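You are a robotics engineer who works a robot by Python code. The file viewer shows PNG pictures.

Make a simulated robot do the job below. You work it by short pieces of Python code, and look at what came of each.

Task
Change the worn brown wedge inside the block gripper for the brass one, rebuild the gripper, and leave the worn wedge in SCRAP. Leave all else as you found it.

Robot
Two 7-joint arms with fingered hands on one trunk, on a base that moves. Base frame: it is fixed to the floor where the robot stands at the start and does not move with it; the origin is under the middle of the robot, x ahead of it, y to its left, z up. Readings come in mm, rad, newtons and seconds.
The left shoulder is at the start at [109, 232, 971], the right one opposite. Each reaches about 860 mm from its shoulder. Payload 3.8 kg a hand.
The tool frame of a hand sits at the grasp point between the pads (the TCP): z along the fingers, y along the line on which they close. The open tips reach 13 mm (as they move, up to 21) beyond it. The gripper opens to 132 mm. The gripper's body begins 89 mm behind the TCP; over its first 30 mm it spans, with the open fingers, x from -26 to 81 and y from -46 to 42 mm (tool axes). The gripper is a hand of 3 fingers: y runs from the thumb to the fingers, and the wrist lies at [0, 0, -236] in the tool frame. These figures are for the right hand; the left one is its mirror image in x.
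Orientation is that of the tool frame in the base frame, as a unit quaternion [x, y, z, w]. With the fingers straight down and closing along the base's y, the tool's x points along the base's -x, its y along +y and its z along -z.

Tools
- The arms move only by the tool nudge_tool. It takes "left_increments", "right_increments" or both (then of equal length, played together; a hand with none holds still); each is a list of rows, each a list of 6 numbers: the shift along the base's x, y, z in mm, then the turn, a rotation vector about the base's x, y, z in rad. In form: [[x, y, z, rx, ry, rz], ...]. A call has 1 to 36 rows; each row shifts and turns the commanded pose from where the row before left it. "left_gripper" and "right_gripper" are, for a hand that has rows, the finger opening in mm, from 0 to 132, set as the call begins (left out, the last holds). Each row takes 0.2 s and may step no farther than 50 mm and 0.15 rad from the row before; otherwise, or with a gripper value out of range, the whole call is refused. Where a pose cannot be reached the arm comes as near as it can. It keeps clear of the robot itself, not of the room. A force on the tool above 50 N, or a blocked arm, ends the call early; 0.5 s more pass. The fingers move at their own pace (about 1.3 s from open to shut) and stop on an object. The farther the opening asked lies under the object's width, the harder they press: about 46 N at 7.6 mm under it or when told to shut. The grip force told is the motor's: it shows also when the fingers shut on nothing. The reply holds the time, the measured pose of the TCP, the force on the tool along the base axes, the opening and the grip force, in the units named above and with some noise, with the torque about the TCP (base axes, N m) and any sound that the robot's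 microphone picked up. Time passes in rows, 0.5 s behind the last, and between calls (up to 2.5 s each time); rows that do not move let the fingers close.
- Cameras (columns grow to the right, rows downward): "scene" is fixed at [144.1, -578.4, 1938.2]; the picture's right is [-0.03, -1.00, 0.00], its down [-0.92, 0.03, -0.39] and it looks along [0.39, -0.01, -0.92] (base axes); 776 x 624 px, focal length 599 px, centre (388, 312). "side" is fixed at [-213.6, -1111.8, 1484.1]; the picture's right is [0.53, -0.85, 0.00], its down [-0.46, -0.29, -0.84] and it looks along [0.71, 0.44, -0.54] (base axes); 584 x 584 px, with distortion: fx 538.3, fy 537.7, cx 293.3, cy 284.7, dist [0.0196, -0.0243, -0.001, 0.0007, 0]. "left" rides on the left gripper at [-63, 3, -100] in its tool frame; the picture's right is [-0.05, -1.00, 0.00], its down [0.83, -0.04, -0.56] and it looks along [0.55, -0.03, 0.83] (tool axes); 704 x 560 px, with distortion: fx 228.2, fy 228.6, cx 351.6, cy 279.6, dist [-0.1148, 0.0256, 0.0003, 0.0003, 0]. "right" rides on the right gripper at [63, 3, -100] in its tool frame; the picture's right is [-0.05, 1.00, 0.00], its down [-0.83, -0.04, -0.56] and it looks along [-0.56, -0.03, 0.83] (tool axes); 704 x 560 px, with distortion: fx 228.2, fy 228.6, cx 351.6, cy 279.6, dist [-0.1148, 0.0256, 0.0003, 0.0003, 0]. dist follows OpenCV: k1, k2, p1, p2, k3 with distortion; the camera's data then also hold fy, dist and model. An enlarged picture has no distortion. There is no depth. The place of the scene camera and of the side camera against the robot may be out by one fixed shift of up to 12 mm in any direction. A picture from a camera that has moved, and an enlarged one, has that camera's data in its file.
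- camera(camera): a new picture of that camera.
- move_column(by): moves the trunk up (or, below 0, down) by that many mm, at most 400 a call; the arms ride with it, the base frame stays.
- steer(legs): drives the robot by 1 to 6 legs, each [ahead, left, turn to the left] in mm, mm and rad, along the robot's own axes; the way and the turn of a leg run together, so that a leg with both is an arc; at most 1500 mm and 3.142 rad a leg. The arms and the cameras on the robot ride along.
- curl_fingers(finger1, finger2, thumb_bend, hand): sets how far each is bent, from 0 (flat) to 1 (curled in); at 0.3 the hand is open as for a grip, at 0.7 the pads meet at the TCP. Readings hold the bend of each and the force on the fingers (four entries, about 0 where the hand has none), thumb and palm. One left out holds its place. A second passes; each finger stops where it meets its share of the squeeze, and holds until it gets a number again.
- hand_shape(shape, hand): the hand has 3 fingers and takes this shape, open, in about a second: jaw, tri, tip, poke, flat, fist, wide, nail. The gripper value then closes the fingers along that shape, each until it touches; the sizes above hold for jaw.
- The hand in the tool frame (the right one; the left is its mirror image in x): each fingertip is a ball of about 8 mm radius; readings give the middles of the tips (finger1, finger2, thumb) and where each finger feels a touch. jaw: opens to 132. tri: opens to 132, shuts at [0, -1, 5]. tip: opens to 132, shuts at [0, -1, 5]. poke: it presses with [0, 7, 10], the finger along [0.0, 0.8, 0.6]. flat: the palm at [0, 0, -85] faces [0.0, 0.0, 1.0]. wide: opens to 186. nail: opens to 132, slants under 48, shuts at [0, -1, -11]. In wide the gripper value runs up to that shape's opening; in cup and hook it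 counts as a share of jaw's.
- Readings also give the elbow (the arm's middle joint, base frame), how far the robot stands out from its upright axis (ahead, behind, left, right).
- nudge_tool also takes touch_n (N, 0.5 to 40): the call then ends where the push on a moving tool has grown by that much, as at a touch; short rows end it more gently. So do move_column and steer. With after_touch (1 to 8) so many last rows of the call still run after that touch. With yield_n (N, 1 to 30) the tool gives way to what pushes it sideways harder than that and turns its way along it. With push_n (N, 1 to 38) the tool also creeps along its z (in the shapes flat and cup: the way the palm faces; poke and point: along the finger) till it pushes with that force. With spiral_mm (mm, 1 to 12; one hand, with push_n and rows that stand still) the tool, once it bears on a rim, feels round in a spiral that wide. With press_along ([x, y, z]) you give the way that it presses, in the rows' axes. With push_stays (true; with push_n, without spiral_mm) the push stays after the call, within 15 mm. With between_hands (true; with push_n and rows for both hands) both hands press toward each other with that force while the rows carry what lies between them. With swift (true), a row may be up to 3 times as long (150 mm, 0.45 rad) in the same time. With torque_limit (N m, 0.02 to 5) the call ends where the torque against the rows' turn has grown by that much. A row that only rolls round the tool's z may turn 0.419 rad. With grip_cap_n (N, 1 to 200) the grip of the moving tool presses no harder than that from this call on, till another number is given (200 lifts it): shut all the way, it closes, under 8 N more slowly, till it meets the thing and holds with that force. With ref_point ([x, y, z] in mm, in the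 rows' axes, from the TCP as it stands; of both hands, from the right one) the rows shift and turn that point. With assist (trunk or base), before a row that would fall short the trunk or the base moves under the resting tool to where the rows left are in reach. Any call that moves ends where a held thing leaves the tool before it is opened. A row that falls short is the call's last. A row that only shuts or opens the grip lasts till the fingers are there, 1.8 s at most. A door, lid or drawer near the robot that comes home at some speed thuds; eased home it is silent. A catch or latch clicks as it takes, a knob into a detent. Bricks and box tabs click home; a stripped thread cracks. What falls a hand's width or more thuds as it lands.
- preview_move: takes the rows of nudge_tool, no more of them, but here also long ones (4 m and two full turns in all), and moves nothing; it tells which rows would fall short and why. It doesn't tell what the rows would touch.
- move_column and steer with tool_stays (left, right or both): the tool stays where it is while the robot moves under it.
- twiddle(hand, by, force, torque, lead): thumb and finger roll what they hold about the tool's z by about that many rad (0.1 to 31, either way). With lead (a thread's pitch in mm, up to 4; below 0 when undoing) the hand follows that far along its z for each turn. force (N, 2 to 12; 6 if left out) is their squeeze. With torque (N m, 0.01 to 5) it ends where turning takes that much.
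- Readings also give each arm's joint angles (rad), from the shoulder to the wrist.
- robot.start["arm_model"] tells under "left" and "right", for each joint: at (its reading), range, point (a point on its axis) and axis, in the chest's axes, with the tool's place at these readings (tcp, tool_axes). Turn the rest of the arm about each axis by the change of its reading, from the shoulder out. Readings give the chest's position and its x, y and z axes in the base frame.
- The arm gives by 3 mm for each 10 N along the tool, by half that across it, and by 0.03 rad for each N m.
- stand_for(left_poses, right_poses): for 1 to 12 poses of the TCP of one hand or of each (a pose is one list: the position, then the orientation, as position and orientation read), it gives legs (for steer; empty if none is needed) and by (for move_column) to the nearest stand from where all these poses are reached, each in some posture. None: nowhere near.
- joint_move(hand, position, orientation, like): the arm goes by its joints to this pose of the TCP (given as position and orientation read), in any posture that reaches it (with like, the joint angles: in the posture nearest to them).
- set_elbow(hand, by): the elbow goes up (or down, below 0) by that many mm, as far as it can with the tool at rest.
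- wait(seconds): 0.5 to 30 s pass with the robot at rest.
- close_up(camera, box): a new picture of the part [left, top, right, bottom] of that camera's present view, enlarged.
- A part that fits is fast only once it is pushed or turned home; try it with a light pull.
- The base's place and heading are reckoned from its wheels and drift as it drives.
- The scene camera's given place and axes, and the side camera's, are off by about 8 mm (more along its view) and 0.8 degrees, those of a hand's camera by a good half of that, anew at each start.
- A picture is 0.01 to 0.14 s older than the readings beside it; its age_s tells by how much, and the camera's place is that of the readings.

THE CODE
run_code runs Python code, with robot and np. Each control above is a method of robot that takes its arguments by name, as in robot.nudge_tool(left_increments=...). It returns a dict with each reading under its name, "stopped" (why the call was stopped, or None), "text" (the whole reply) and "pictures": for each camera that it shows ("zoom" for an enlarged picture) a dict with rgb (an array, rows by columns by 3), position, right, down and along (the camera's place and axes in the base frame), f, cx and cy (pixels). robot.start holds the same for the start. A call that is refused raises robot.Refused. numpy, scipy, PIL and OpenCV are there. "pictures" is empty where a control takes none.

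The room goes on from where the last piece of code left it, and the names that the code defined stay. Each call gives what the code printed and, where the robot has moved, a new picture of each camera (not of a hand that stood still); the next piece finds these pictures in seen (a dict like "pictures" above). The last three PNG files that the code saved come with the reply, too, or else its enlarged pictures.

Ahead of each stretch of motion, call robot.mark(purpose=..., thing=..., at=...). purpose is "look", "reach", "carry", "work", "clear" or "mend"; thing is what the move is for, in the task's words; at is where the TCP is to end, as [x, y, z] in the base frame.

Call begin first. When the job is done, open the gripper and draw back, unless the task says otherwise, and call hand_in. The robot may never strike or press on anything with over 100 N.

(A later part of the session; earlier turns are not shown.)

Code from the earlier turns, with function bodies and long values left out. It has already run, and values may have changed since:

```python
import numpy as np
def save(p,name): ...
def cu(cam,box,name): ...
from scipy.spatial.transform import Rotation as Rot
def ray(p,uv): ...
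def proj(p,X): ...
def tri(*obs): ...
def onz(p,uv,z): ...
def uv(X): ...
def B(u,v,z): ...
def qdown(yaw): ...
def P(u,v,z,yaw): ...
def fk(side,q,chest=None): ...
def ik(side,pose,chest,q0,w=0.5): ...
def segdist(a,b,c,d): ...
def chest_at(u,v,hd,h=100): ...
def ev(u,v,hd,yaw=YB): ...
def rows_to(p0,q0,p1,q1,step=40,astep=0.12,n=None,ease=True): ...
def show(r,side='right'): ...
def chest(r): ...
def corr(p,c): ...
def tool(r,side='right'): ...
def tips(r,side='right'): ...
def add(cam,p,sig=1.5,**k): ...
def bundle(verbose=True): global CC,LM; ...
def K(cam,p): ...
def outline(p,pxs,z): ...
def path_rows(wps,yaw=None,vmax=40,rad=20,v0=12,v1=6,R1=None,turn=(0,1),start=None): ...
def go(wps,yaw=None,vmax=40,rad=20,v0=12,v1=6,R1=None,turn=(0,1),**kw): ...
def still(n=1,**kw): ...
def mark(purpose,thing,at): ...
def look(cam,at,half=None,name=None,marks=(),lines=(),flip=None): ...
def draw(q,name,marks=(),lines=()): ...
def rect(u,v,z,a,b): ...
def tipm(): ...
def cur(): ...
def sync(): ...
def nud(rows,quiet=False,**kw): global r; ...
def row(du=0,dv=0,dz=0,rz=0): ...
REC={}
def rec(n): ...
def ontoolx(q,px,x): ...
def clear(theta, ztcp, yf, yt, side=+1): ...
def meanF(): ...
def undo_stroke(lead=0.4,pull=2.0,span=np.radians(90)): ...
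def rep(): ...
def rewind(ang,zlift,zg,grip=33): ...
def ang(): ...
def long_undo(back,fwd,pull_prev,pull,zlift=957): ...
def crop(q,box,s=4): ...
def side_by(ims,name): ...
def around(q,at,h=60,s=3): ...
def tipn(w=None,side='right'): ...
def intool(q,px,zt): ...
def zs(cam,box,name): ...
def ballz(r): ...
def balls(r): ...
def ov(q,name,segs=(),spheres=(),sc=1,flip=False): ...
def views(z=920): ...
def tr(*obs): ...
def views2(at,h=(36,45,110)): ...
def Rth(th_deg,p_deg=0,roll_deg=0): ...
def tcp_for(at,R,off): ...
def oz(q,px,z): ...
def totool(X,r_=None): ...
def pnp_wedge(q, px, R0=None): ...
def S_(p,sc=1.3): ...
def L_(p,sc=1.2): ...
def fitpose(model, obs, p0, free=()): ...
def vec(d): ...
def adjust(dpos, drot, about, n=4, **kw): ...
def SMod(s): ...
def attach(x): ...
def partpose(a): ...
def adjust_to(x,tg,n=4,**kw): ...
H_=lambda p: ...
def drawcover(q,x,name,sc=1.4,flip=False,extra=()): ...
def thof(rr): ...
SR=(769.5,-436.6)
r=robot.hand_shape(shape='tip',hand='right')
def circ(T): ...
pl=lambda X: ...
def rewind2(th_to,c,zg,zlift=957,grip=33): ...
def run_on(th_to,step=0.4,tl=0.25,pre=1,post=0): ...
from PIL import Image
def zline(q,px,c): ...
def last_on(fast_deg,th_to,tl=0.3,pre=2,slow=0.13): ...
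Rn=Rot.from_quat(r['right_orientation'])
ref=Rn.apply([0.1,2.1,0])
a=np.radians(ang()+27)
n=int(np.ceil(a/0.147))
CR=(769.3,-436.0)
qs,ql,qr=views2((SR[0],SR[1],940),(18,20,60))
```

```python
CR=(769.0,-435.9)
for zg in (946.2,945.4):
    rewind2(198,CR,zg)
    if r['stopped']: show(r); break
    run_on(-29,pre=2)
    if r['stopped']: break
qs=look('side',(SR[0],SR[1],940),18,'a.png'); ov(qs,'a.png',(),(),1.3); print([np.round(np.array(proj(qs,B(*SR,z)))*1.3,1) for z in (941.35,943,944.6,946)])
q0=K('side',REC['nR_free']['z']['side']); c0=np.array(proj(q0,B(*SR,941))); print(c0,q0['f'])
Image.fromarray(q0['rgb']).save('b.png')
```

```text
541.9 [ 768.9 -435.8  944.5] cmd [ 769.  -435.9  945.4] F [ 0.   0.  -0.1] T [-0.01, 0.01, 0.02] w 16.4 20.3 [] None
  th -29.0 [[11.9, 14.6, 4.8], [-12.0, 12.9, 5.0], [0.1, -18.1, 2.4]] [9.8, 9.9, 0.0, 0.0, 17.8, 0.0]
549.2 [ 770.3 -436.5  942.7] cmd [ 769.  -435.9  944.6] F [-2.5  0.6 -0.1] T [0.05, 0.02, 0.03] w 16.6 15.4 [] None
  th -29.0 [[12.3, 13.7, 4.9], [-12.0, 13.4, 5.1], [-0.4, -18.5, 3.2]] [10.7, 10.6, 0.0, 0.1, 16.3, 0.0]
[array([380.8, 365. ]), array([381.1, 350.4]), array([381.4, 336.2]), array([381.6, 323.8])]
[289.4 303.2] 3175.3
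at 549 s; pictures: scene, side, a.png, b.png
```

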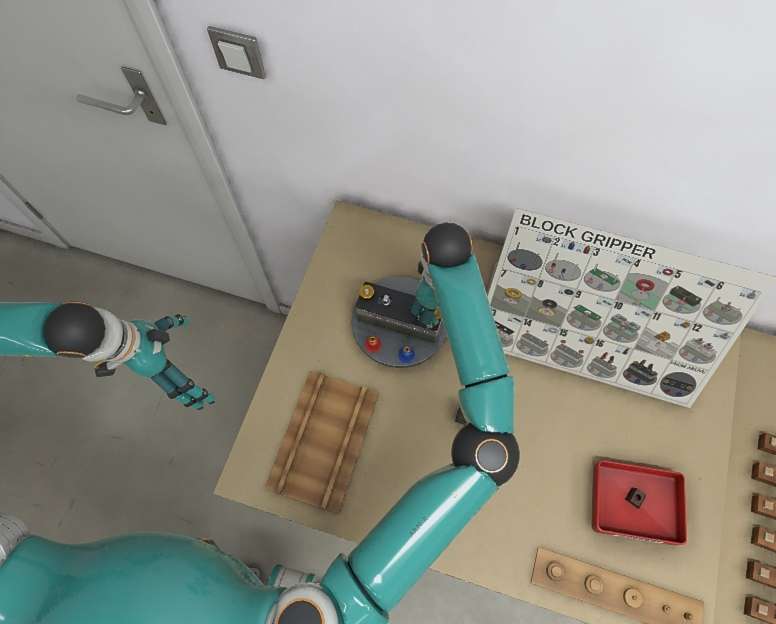

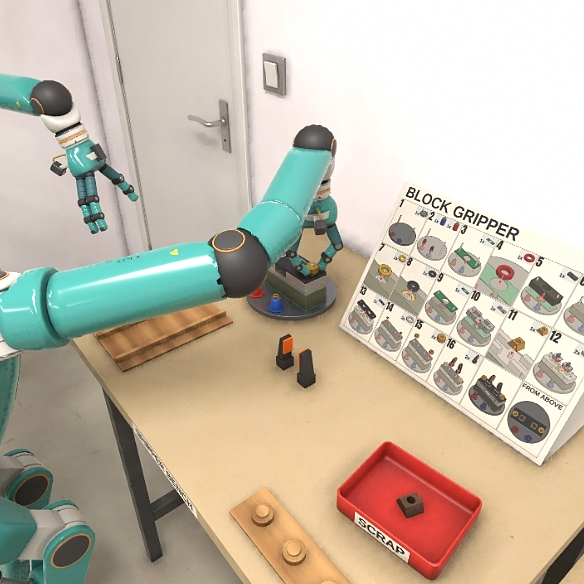

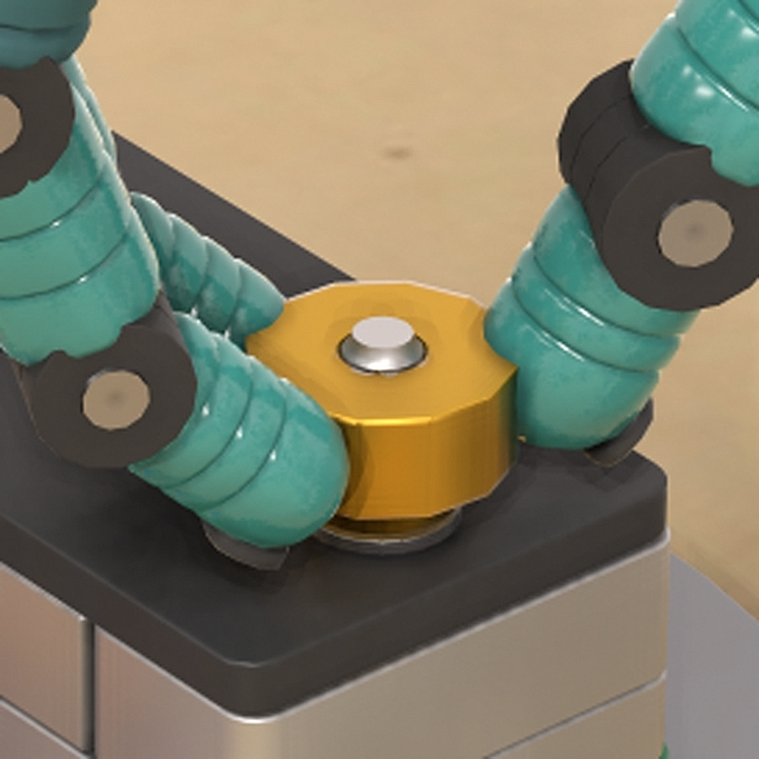

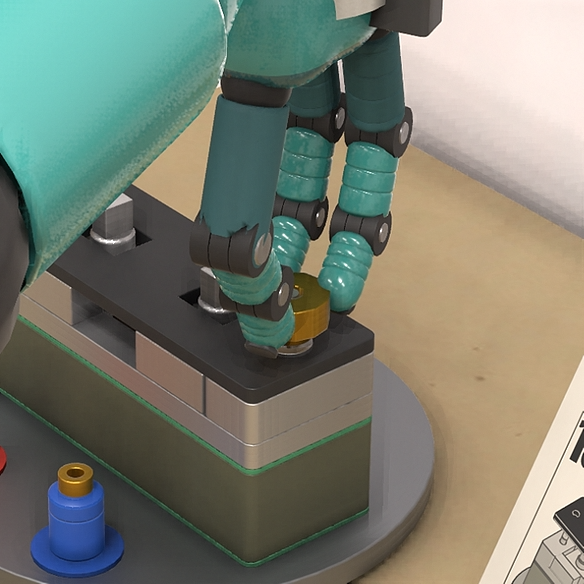

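```python
rewind2(198,CR,945.0); run_on(-29,pre=2)
qs=look('side',(SR[0],SR[1],940),18,'a.png'); ov(qs,'a.png',(),(),1.3)
def cropat(q,at,hw,name):
    c=np.array(proj(q,B(*at))); s=q['f']/np.dot(B(*at)-np.array(q['position']),np.array(q['along'])); h=hw*s
    im=Image.fromarray(q['rgb']).transform((760,760),Image.EXTENT,(c[0]-h+.5,c[1]-h+.5,c[0]+h+.5,c[1]+h+.5),Image.BICUBIC); im.save(name); return c,s
for k in ('fR_grasp','fR_lift','fL_grasp','fL_lift','fR_put','fL_put'):
    z=REC[k]['z']
    if 'side' in z:
        q0=K('side',z['side']); print(k,np.round(proj(q0,B(*SR,941))),q0['f'])
```

```text
556.8 [ 769.  -435.3  942.5] cmd [ 769.  -435.9  944.2] F [-1.   2.8  0.3] T [0.05, 0.03, 0.03] w 18.8 19.8 [] None
  th -29.0 [[12.1, 14.6, 5.2], [-11.8, 13.2, 4.8], [0.2, -19.4, 3.2]] [10.0, 9.8, 0.0, 0.0, 15.9, 0.1]
fR_grasp [360. 371.] 3175.3
fR_lift [360. 371.] 3175.3
fL_grasp [469. 439.] 3175.3
fL_lift [469. 439.] 3175.3
fR_put [ 334. -319.] 3204.8
fL_put [469. 439.] 3175.3
at 557 s; pictures: scene, side, a.png
```

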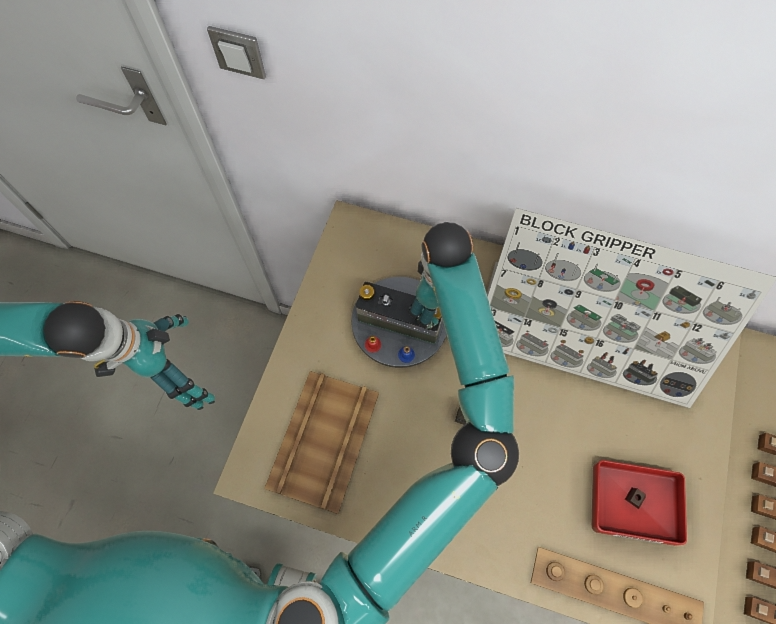

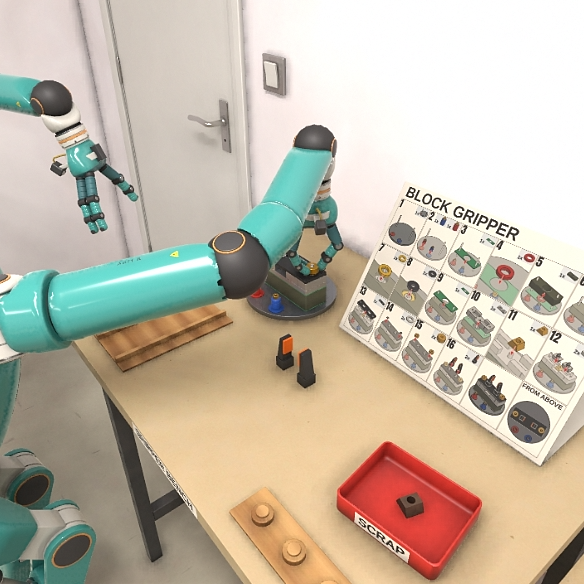

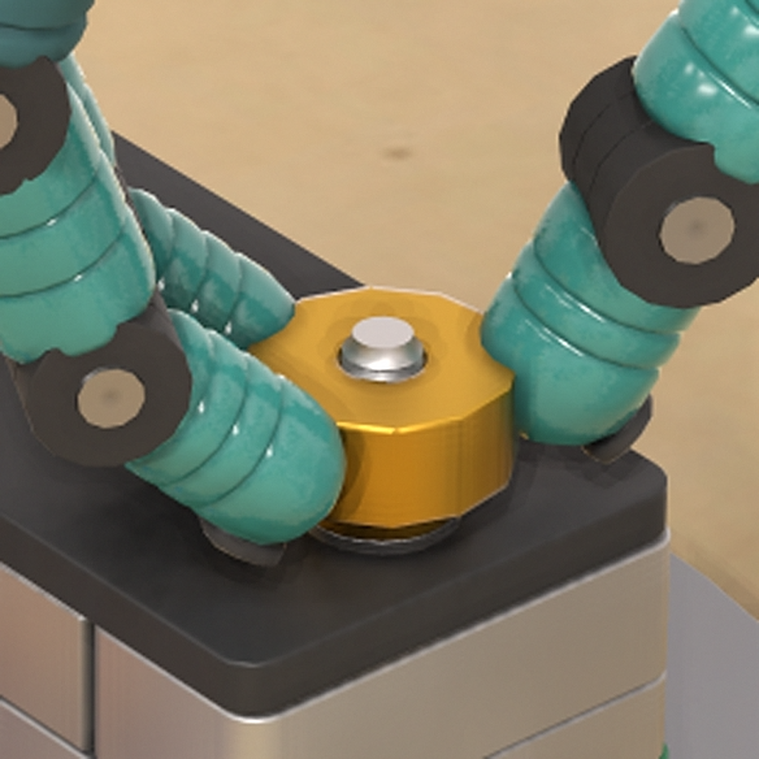

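```python
q0=K('side',REC['fL_grasp']['z']['side'])
print(cropat(q0,(*SR,938),22,'a.png'),cropat(qs,(*SR,938),22,'b.png'))
Image.fromarray(REC['fR_grasp']['z']['side']['rgb']).resize((876,876),Image.BICUBIC).save('c.png')
```

```text
(array([468.9, 446.7]), np.float64(3.0201732040364133)) (array([292.5, 303.5]), np.float64(7.938738275907764))
at 557 s; pictures: a.png, b.png, c.png
```

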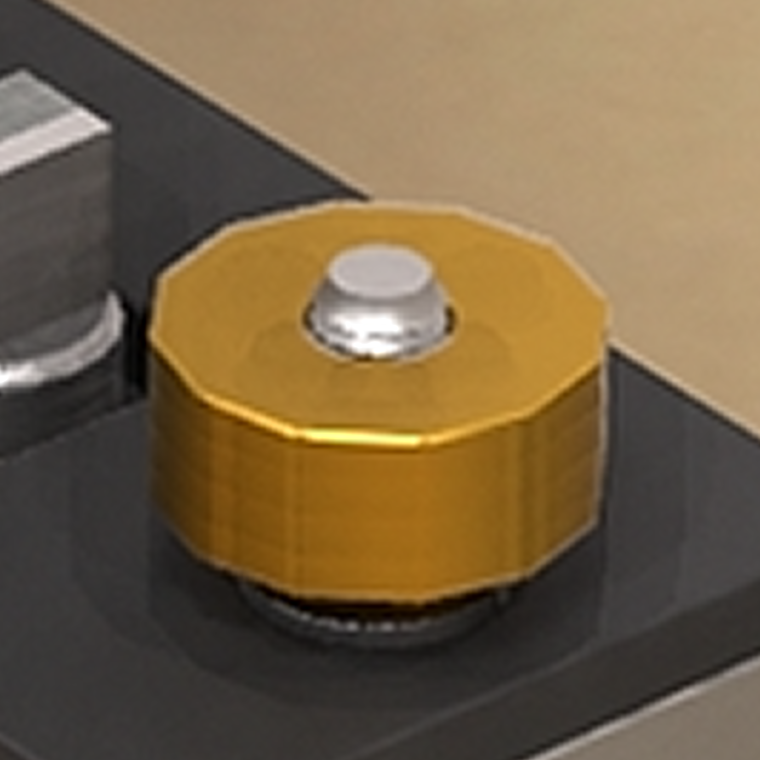

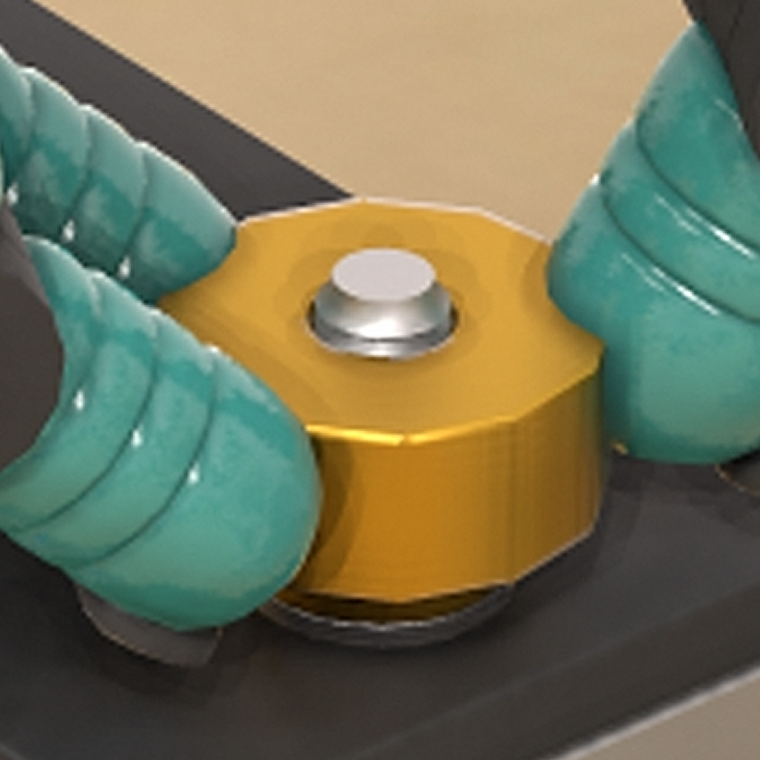

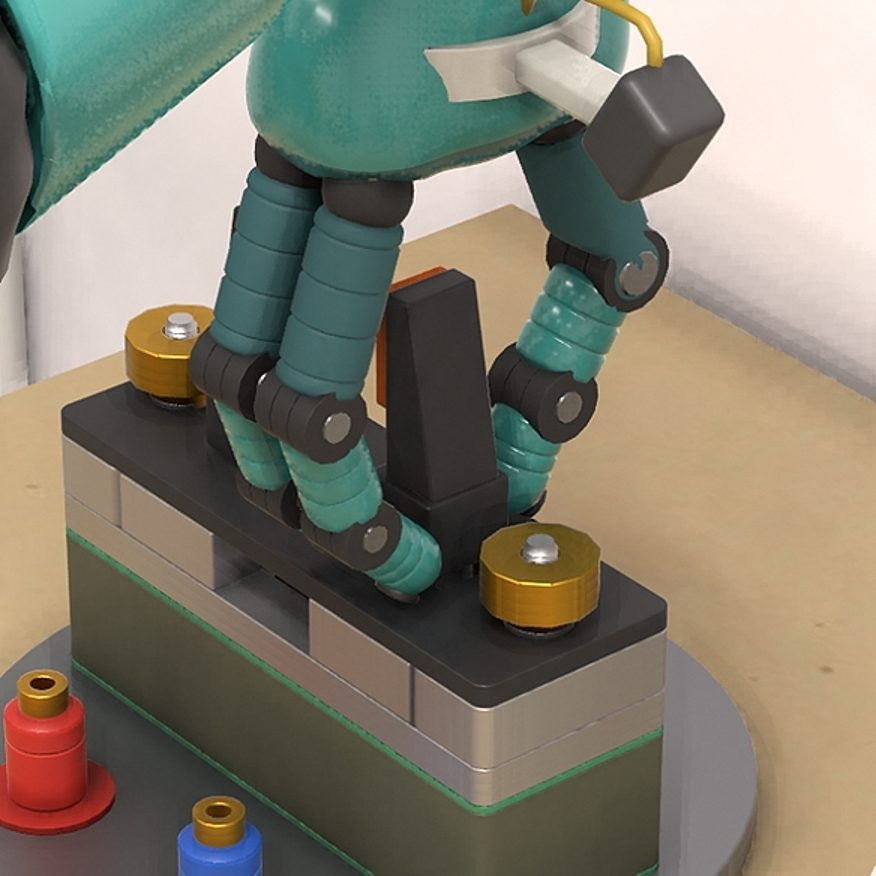

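```python
rewind2(150,CR,944.4)
last_on(45,-30)
qs=look('side',(SR[0],SR[1],940),18,'a.png'); cropat(qs,(*SR,938),22,'a.png'); qr=look('right',(SR[0],SR[1],940),60,'c.png')
```

```text
566.4 [ 769.4 -436.3  942. ] cmd [ 769.  -435.9  943.8] F [ 0.8 -0.1  0.5] T [0.01, -0.01, 0.25] w 15.2 20.4 [] None
  th -30.0 [[12.4, 14.0, 5.7], [-12.2, 14.1, 5.1], [-0.2, -18.3, 4.4]] [13.9, 9.1, 0.0, 0.0, 19.5, 0.0]
['stops so far: 1']
at 566 s; pictures: scene, right, side, a.png, c.png
```

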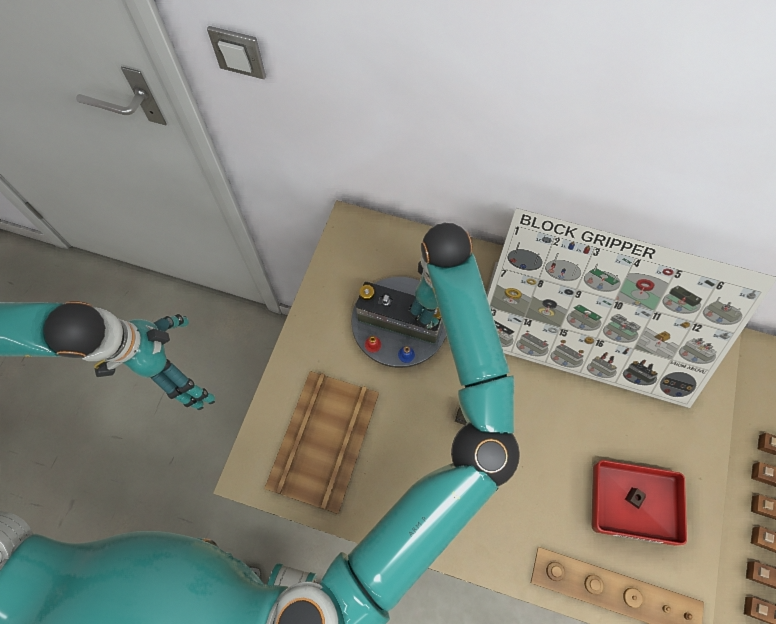

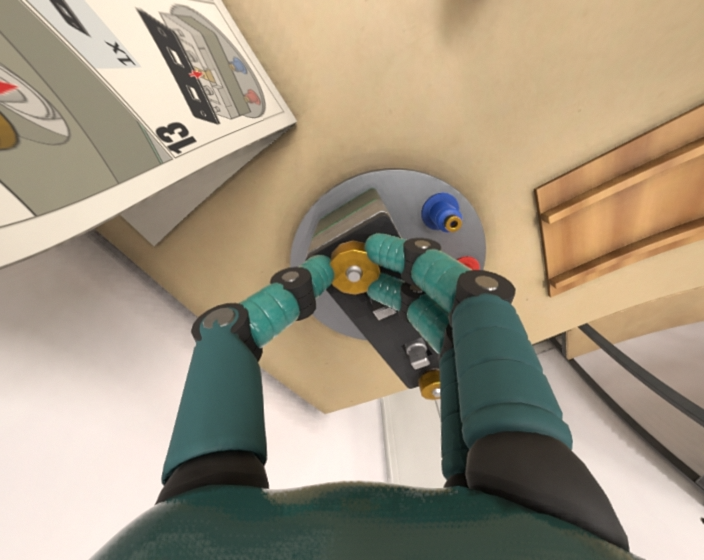

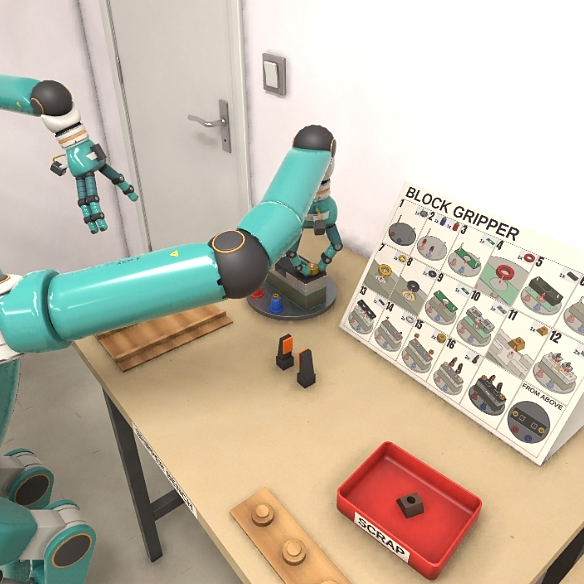

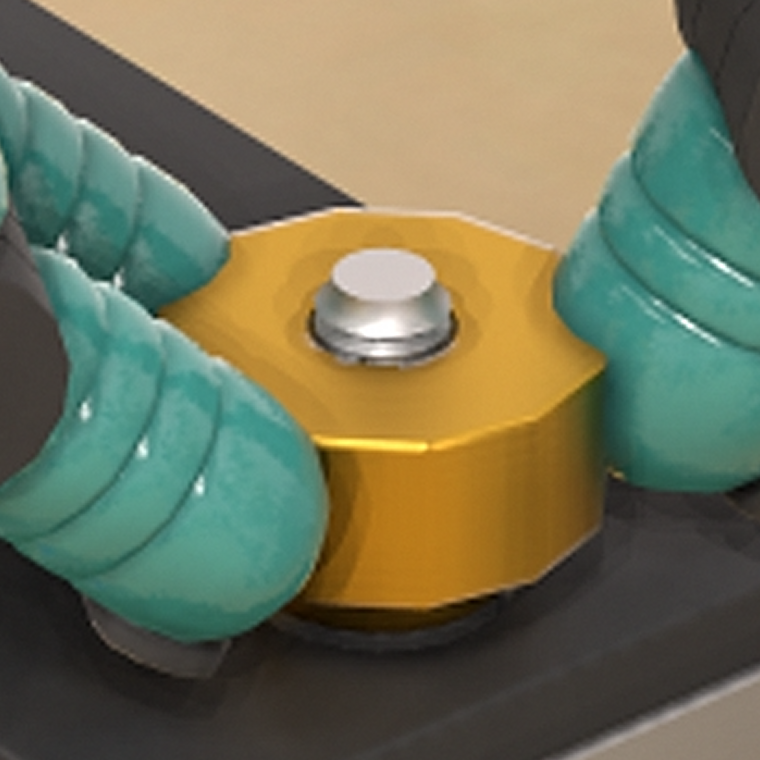

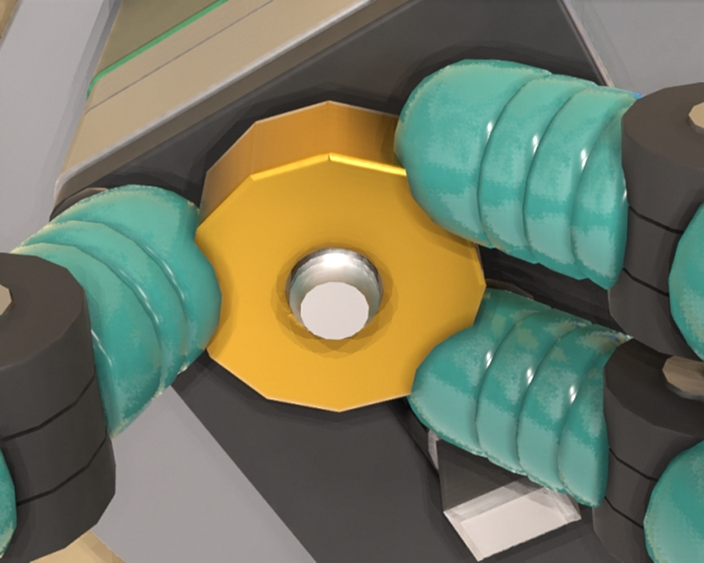

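```python
nud([row(0,0,0,-0.05)]*3,quiet=True,grip=0,grip_cap_n=26,torque_limit=0.1); rep(); print(ang(),r['right_fingertips'],r['right_finger forces'])
print([l for l in r['text'].split('\n') if not l.startswith(('left','right','time','trunk','robot','stands','chest'))])
qs=look('side',(SR[0],SR[1],940),18,'a.png'); cropat(qs,(*SR,938),22,'a.png')
qs3=look('side',(619,-566,868),34,'b.png'); ql3=look('left',(619,-566,868),34,'c.png')
```

```text
567.8 [ 769.7 -436.6  942.2] cmd [ 769.  -435.9  943.8] F [-2.6 -0.2  0.1] T [0.0, 0.0, 0.3] w 15.7 26.0 [] None
-38.59436692696229 [[12.4, 14.0, 5.7], [-12.2, 14.1, 5.1], [-0.2, -18.3, 4.4]] [19.0, 12.7, 0.0, 0.0, 24.0, 0.1]
['stops so far: 1']
at 568 s; pictures: scene, right, side, a.png, b.png, c.png
```

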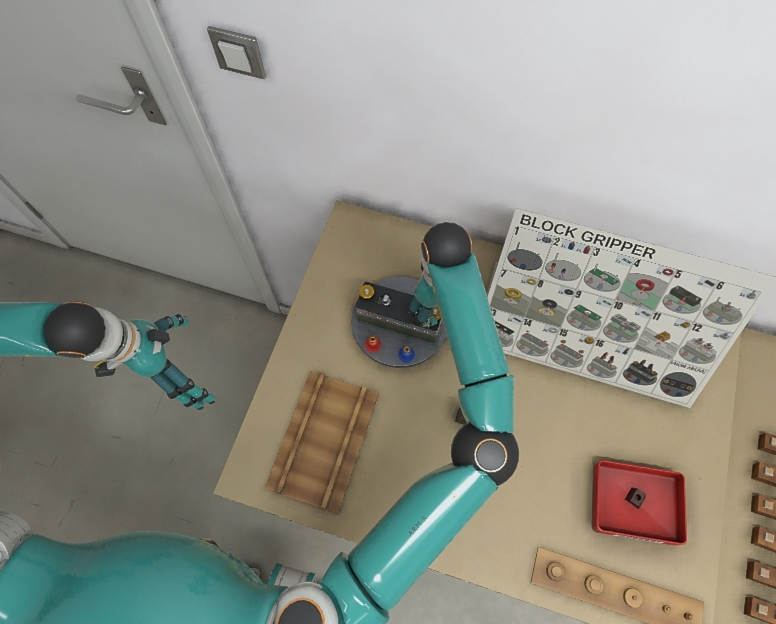

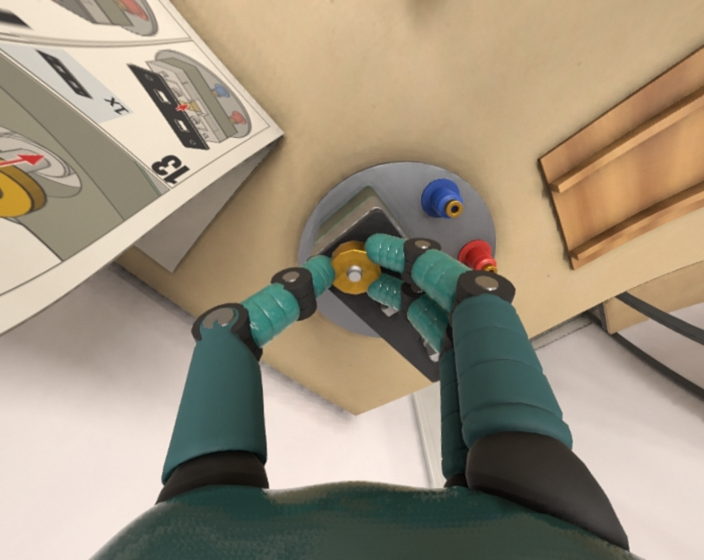

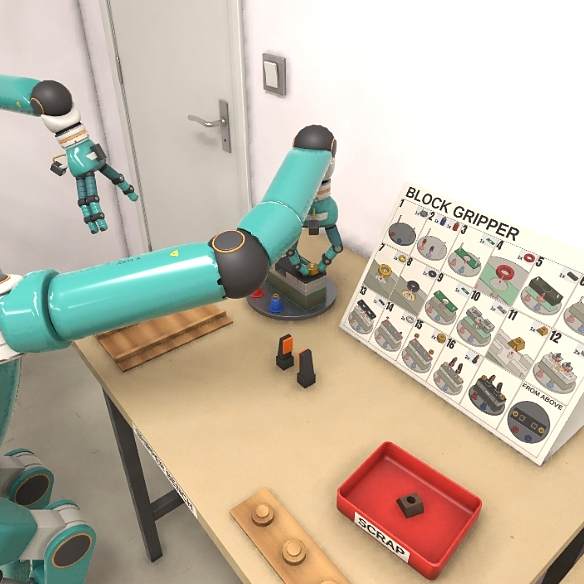

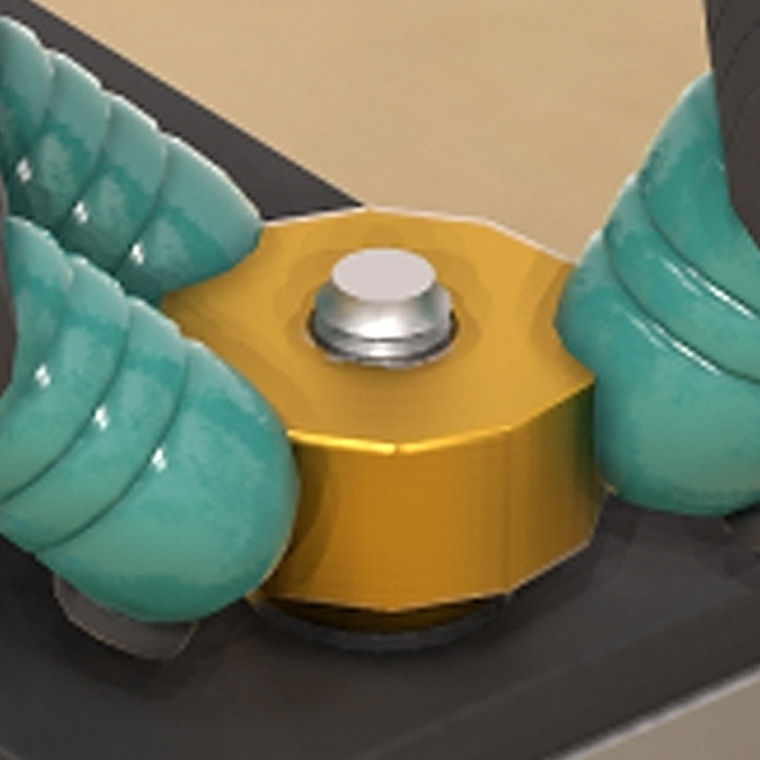

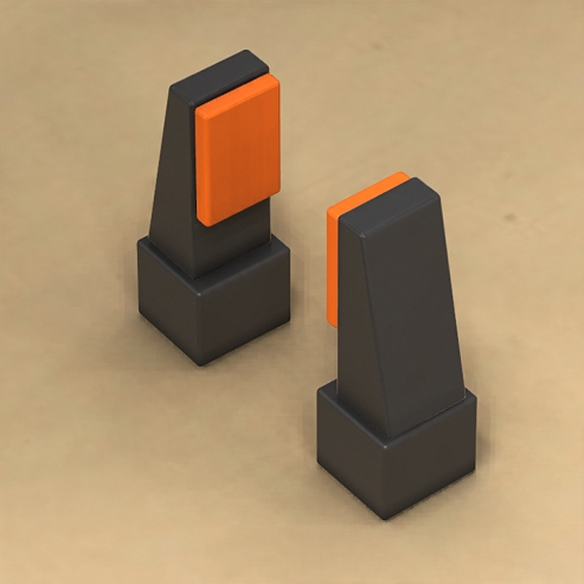

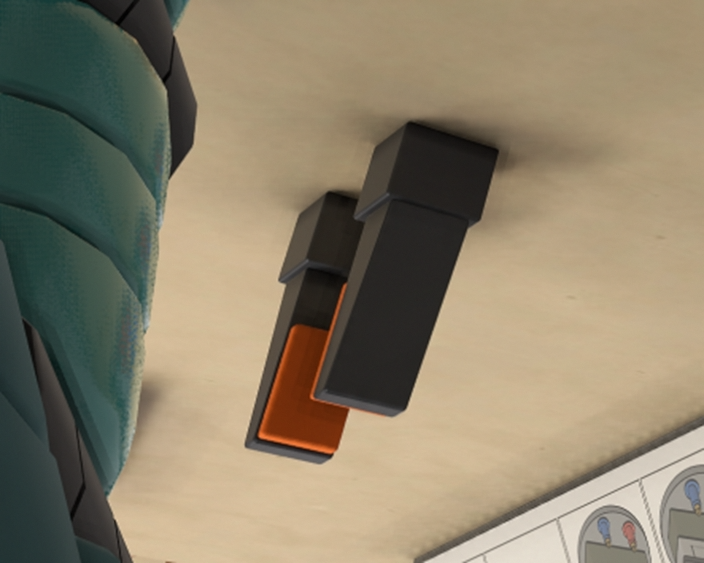

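```python
import cv2
def samebox(q0raw,cam='side'):
    base=robot.camera(camera=cam)['pictures'][cam]
    return base
z0=REC['fL_grasp']['z']['side']; print({k:(v if k!='rgb' else v.shape) for k,v in z0.items()})
z1=REC['nL_free']['z']['side']; print({k:(v if k!='rgb' else v.shape) for k,v in z1.items()})
base=robot.camera(camera='side')['pictures']['side']; print({k:(v if k!='rgb' else v.shape) for k,v in base.items()})
```

```text
{'position': array([ -213.6, -1111.8,  1484.1]), 'right': array([ 0.5, -0.9,  0. ]), 'down': array([-0.5, -0.3, -0.8]), 'along': array([ 0.7,  0.4, -0.5]), 'f': 3175.3, 'cx': 358.6, 'cy': 546.8, 'age_s': 0.097, 'rgb': (584, 584, 3)}
{'position': array([ -213.6, -1111.8,  1484.1]), 'right': array([ 0.5, -0.9,  0. ]), 'down': array([-0.5, -0.3, -0.8]), 'along': array([ 0.7,  0.4, -0.5]), 'f': 3175.3, 'cx': 420.3, 'cy': 561.4, 'age_s': 0.115, 'rgb': (584, 584, 3)}
{'position': array([ -213.6, -1111.8,  1484.1]), 'right': array([ 0.5, -0.9,  0. ]), 'down': array([-0.5, -0.3, -0.8]), 'along': array([ 0.7,  0.4, -0.5]), 'f': 538.3, 'cx': 293.3, 'cy': 284.7, 'fy': 537.7, 'dist': array([ 0., -0., -0.,  0.,  0.]), 'model': 'radial', 'age_s': 0.108, 'rgb': (584, 584, 3)}
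at 568 s; pictures: none, as the robot has not moved
```

```python
def like(z):
    s=z['f']/538.3; l=int(round(293.3-z['cx']/s)); t=int(round(284.7-z['cy']/s)); w=int(round(584/s))
    best=None
    for dl in (0,-1,1):
        for dt in (0,-1,1):
            p=robot.close_up(camera='side',box=[l+dl,t+dt,l+dl+w,t+dt+w])['pictures']['zoom']
            e=abs(p['cx']-z['cx'])+abs(p['cy']-z['cy'])+abs(p['f']-z['f'])
            if best is None or e<best[0]: best=(e,p,[l+dl,t+dt,l+dl+w,t+dt+w])
            if e<0.5: return best
    return best
e,p,box=like(z0); print(e,box)
e1,p1,box1=like(z1); print(e1,box1)
def avg(box,n=4): return np.mean([robot.close_up(camera='side',box=box)['pictures']['zoom']['rgb'].astype(float) for _ in range(n)],0)
def sbs(A,Bm,c,name,h=48):
    x,y=int(c[0]),int(c[1]); ims=[cv2.resize(np.clip(I[y-h:y+h,x-h:x+h],0,255).astype(np.uint8),None,fx=6,fy=6,interpolation=cv2.INTER_CUBIC) for I in (A,Bm)]
    Image.fromarray(np.hstack(ims)).save(name)
AR=avg(box); AL=avg(box1)
sbs(z0['rgb'],AR,(469,447),'a.png'); sbs(z1['rgb'],AL,(292,315),'b.png')
def prof(I,x0,x1,y0,y1): return I[y0:y1,x0:x1].astype(float).mean(1)
for nm,A,Bm,xs,ys in (('R',z0['rgb'],AR,(465,474),(410,500)),('L',z1['rgb'],AL,(288,296),(280,362))):
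    a=prof(A,*xs,*ys); b=prof(Bm,*xs,*ys)
    import matplotlib; matplotlib.use('Agg')
    print(nm)
    for i in range(len(a)): print(ys[0]+i,np.round(a[i]).astype(int).tolist(),np.round(b[i]).astype(int).tolist())
```

```text
3.0 [233, 192, 332, 291]
2.8999999999999773 [222, 190, 321, 289]
Traceback (most recent call last):
  File "code212", line 22, in <module>
    import matplotlib; matplotlib.use('Agg')
    ^^^^^^^^^^^^^^^^^
ModuleNotFoundError: No module named 'matplotlib'
at 568 s; pictures: a.png, b.png
```

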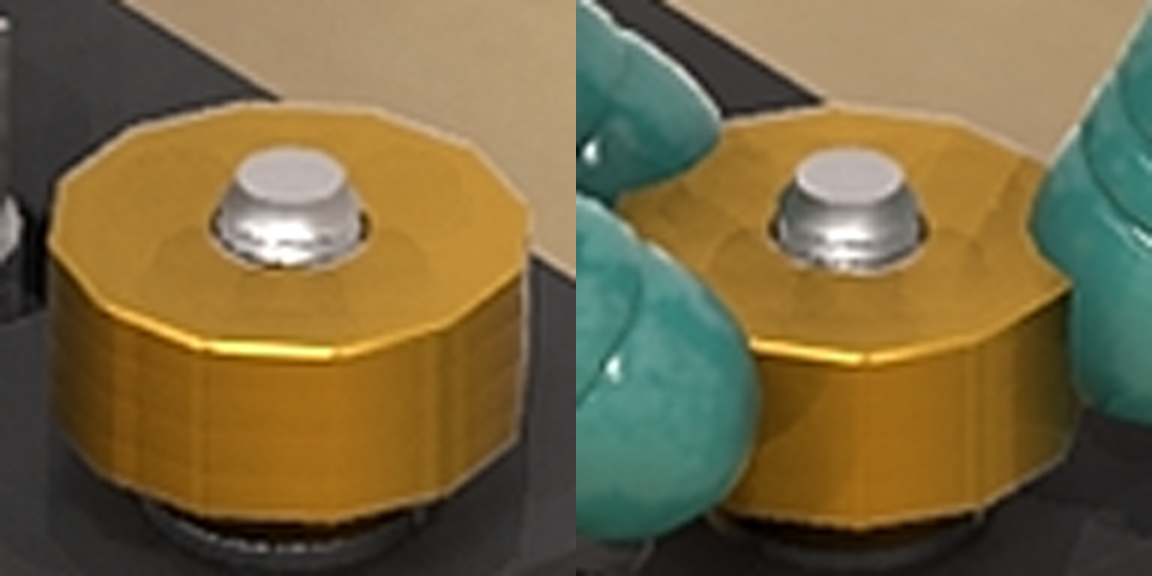

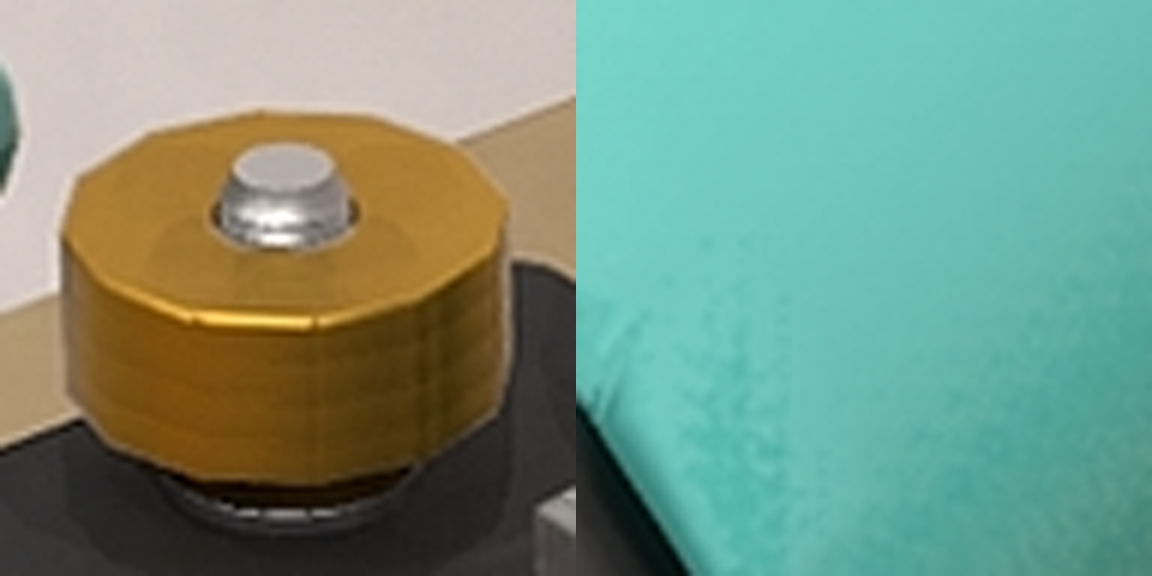

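```python
for nm,pts in (('L',[(139.5,318),(201,367),(290.5,317)]),('R',[(317,463),(385,521),(476,467)])):
    P=np.array([oz(qs3,p,839.5) for p in pts]); c=(P[0]+P[2])/2; e1=P[2]-P[1]; e2=P[0]-P[1]
    print(nm,P.tolist(),c,np.linalg.norm(e1),np.linalg.norm(e2),np.degrees(np.arctan2(e1[1],e1[0])),np.degrees(np.arctan2(e2[1],e2[0]))-90)
print([oz(ql3,p,839.5) for p in [(374,148),(412,122),(499,150)]])
print(zline(qs3,(197,289),(607.5,-547.5)), zline(qs3,(188,104),(609.5,-545)))
for k,n in (('fL_grasp','a.png'),('fL_put','b.png'),('fL_lift','c.png')):
    Image.fromarray(REC[k]['z']['right' if k!='fL_lift' else 'side']['rgb']).save(n)
for k in ('fR_grasp','fR_lift','fL_grasp','fL_lift'): print(k,REC[k]['r']['right_wrist_force'],REC[k]['r'].get('right_mean force'),[l for l in REC[k]['r']['text'].split('\n') if 'heard' in l])
```

```text
L [[609.0, -528.2, 839.5], [609.7, -548.0, 839.5], [633.6, -547.8, 839.5]] [ 621.3 -538.   839.5] 23.900836805434217 19.812369873389663 0.4794513987966775 2.024765081561185
R [[610.3, -584.9, 839.5], [610.4, -606.0, 839.5], [634.3, -605.8, 839.5]] [ 622.3 -595.3  839.5] 23.900836805434217 21.100236965494034 0.4794513987966775 0.27154194568458934
[array([ 608.7, -556.1,  839.5]), array([ 610.1, -533.4,  839.5]), array([ 633. , -534.1,  839.5])]
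915.0 915.0
fR_grasp [-2.0, -0.4, 0.4] [-0.53, 0.11, -0.02] []
fR_lift [0.2, 0.3, -0.7] None ['heard: pop']
fL_grasp [-0.3, 0.1, -0.3] [-0.09, 0.12, 0.07] []
fL_lift [-1.3, 0.9, -0.9] None ['heard: pop']
at 568 s; pictures: a.png, b.png, c.png
```

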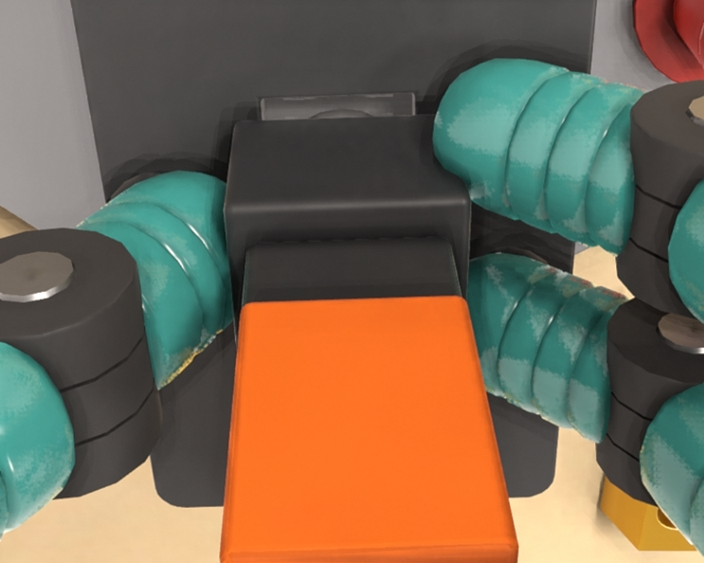

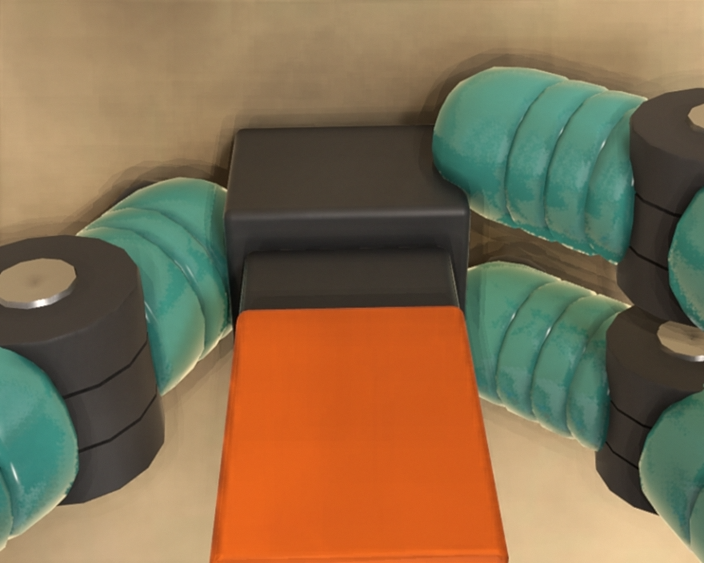

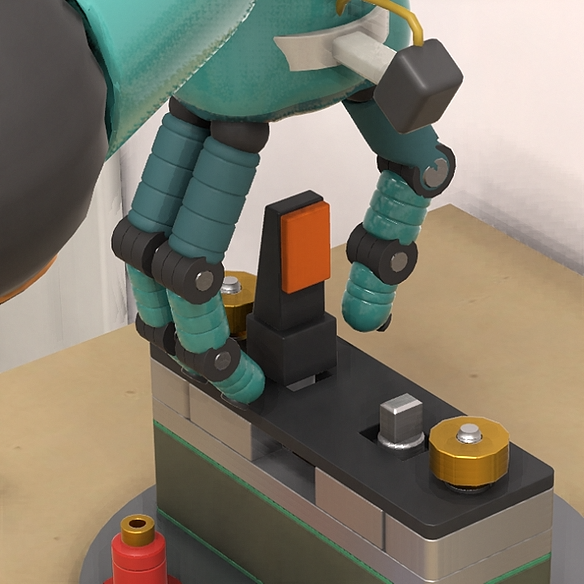

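```python
mark('clear','nut',(769,-436,966))
nud([row(0,0,0.5),row(0,0,7),row(0,0,15)],quiet=True,grip=31); rep()
tg=(620.0,-538.0,856.0)
mark('reach','gripper finger',tg)
rows=path_rows([(720,-465,968),(tg[0],tg[1],950),tg],R1=Rth(0,0),vmax=36,rad=28,turn=(0,0.6),v1=4)
print(len(rows), robot.preview_move(right_increments=rows)['text'][:60])
nud(rows,quiet=True,grip=48,grip_cap_n=20); rep(); print(ballz(r), r['right_fingertips'])
qs,ql,qr=views2((620,-538,860),(26,30,75))
```

```text
570.2 [ 769.1 -435.8  965.8] cmd [ 769.  -435.9  966.3] F [-0.2  0.3 -0.8] T [-0.03, 0.0, -0.03] w 32.0 0.0 [] None
11 every row is in reach
right fingertips at the last pose, as 
572.8 [ 620.9 -538.3  854.1] cmd [ 620. -538.  856.] F [ 0.3  0.  -0.2] T [0.0, 0.0, -0.02] w 47.7 0.0 [] None
[[ 589.4 -551.1  849.2]
 [ 589.1 -526.5  848.8]
 [ 654.  -538.3  850.5]] [[12.7, 31.5, 4.9], [-12.0, 31.7, 5.2], [0.2, -33.1, 3.7]]
at 573 s; pictures: scene, right, side, a.png, b.png, c.png
```

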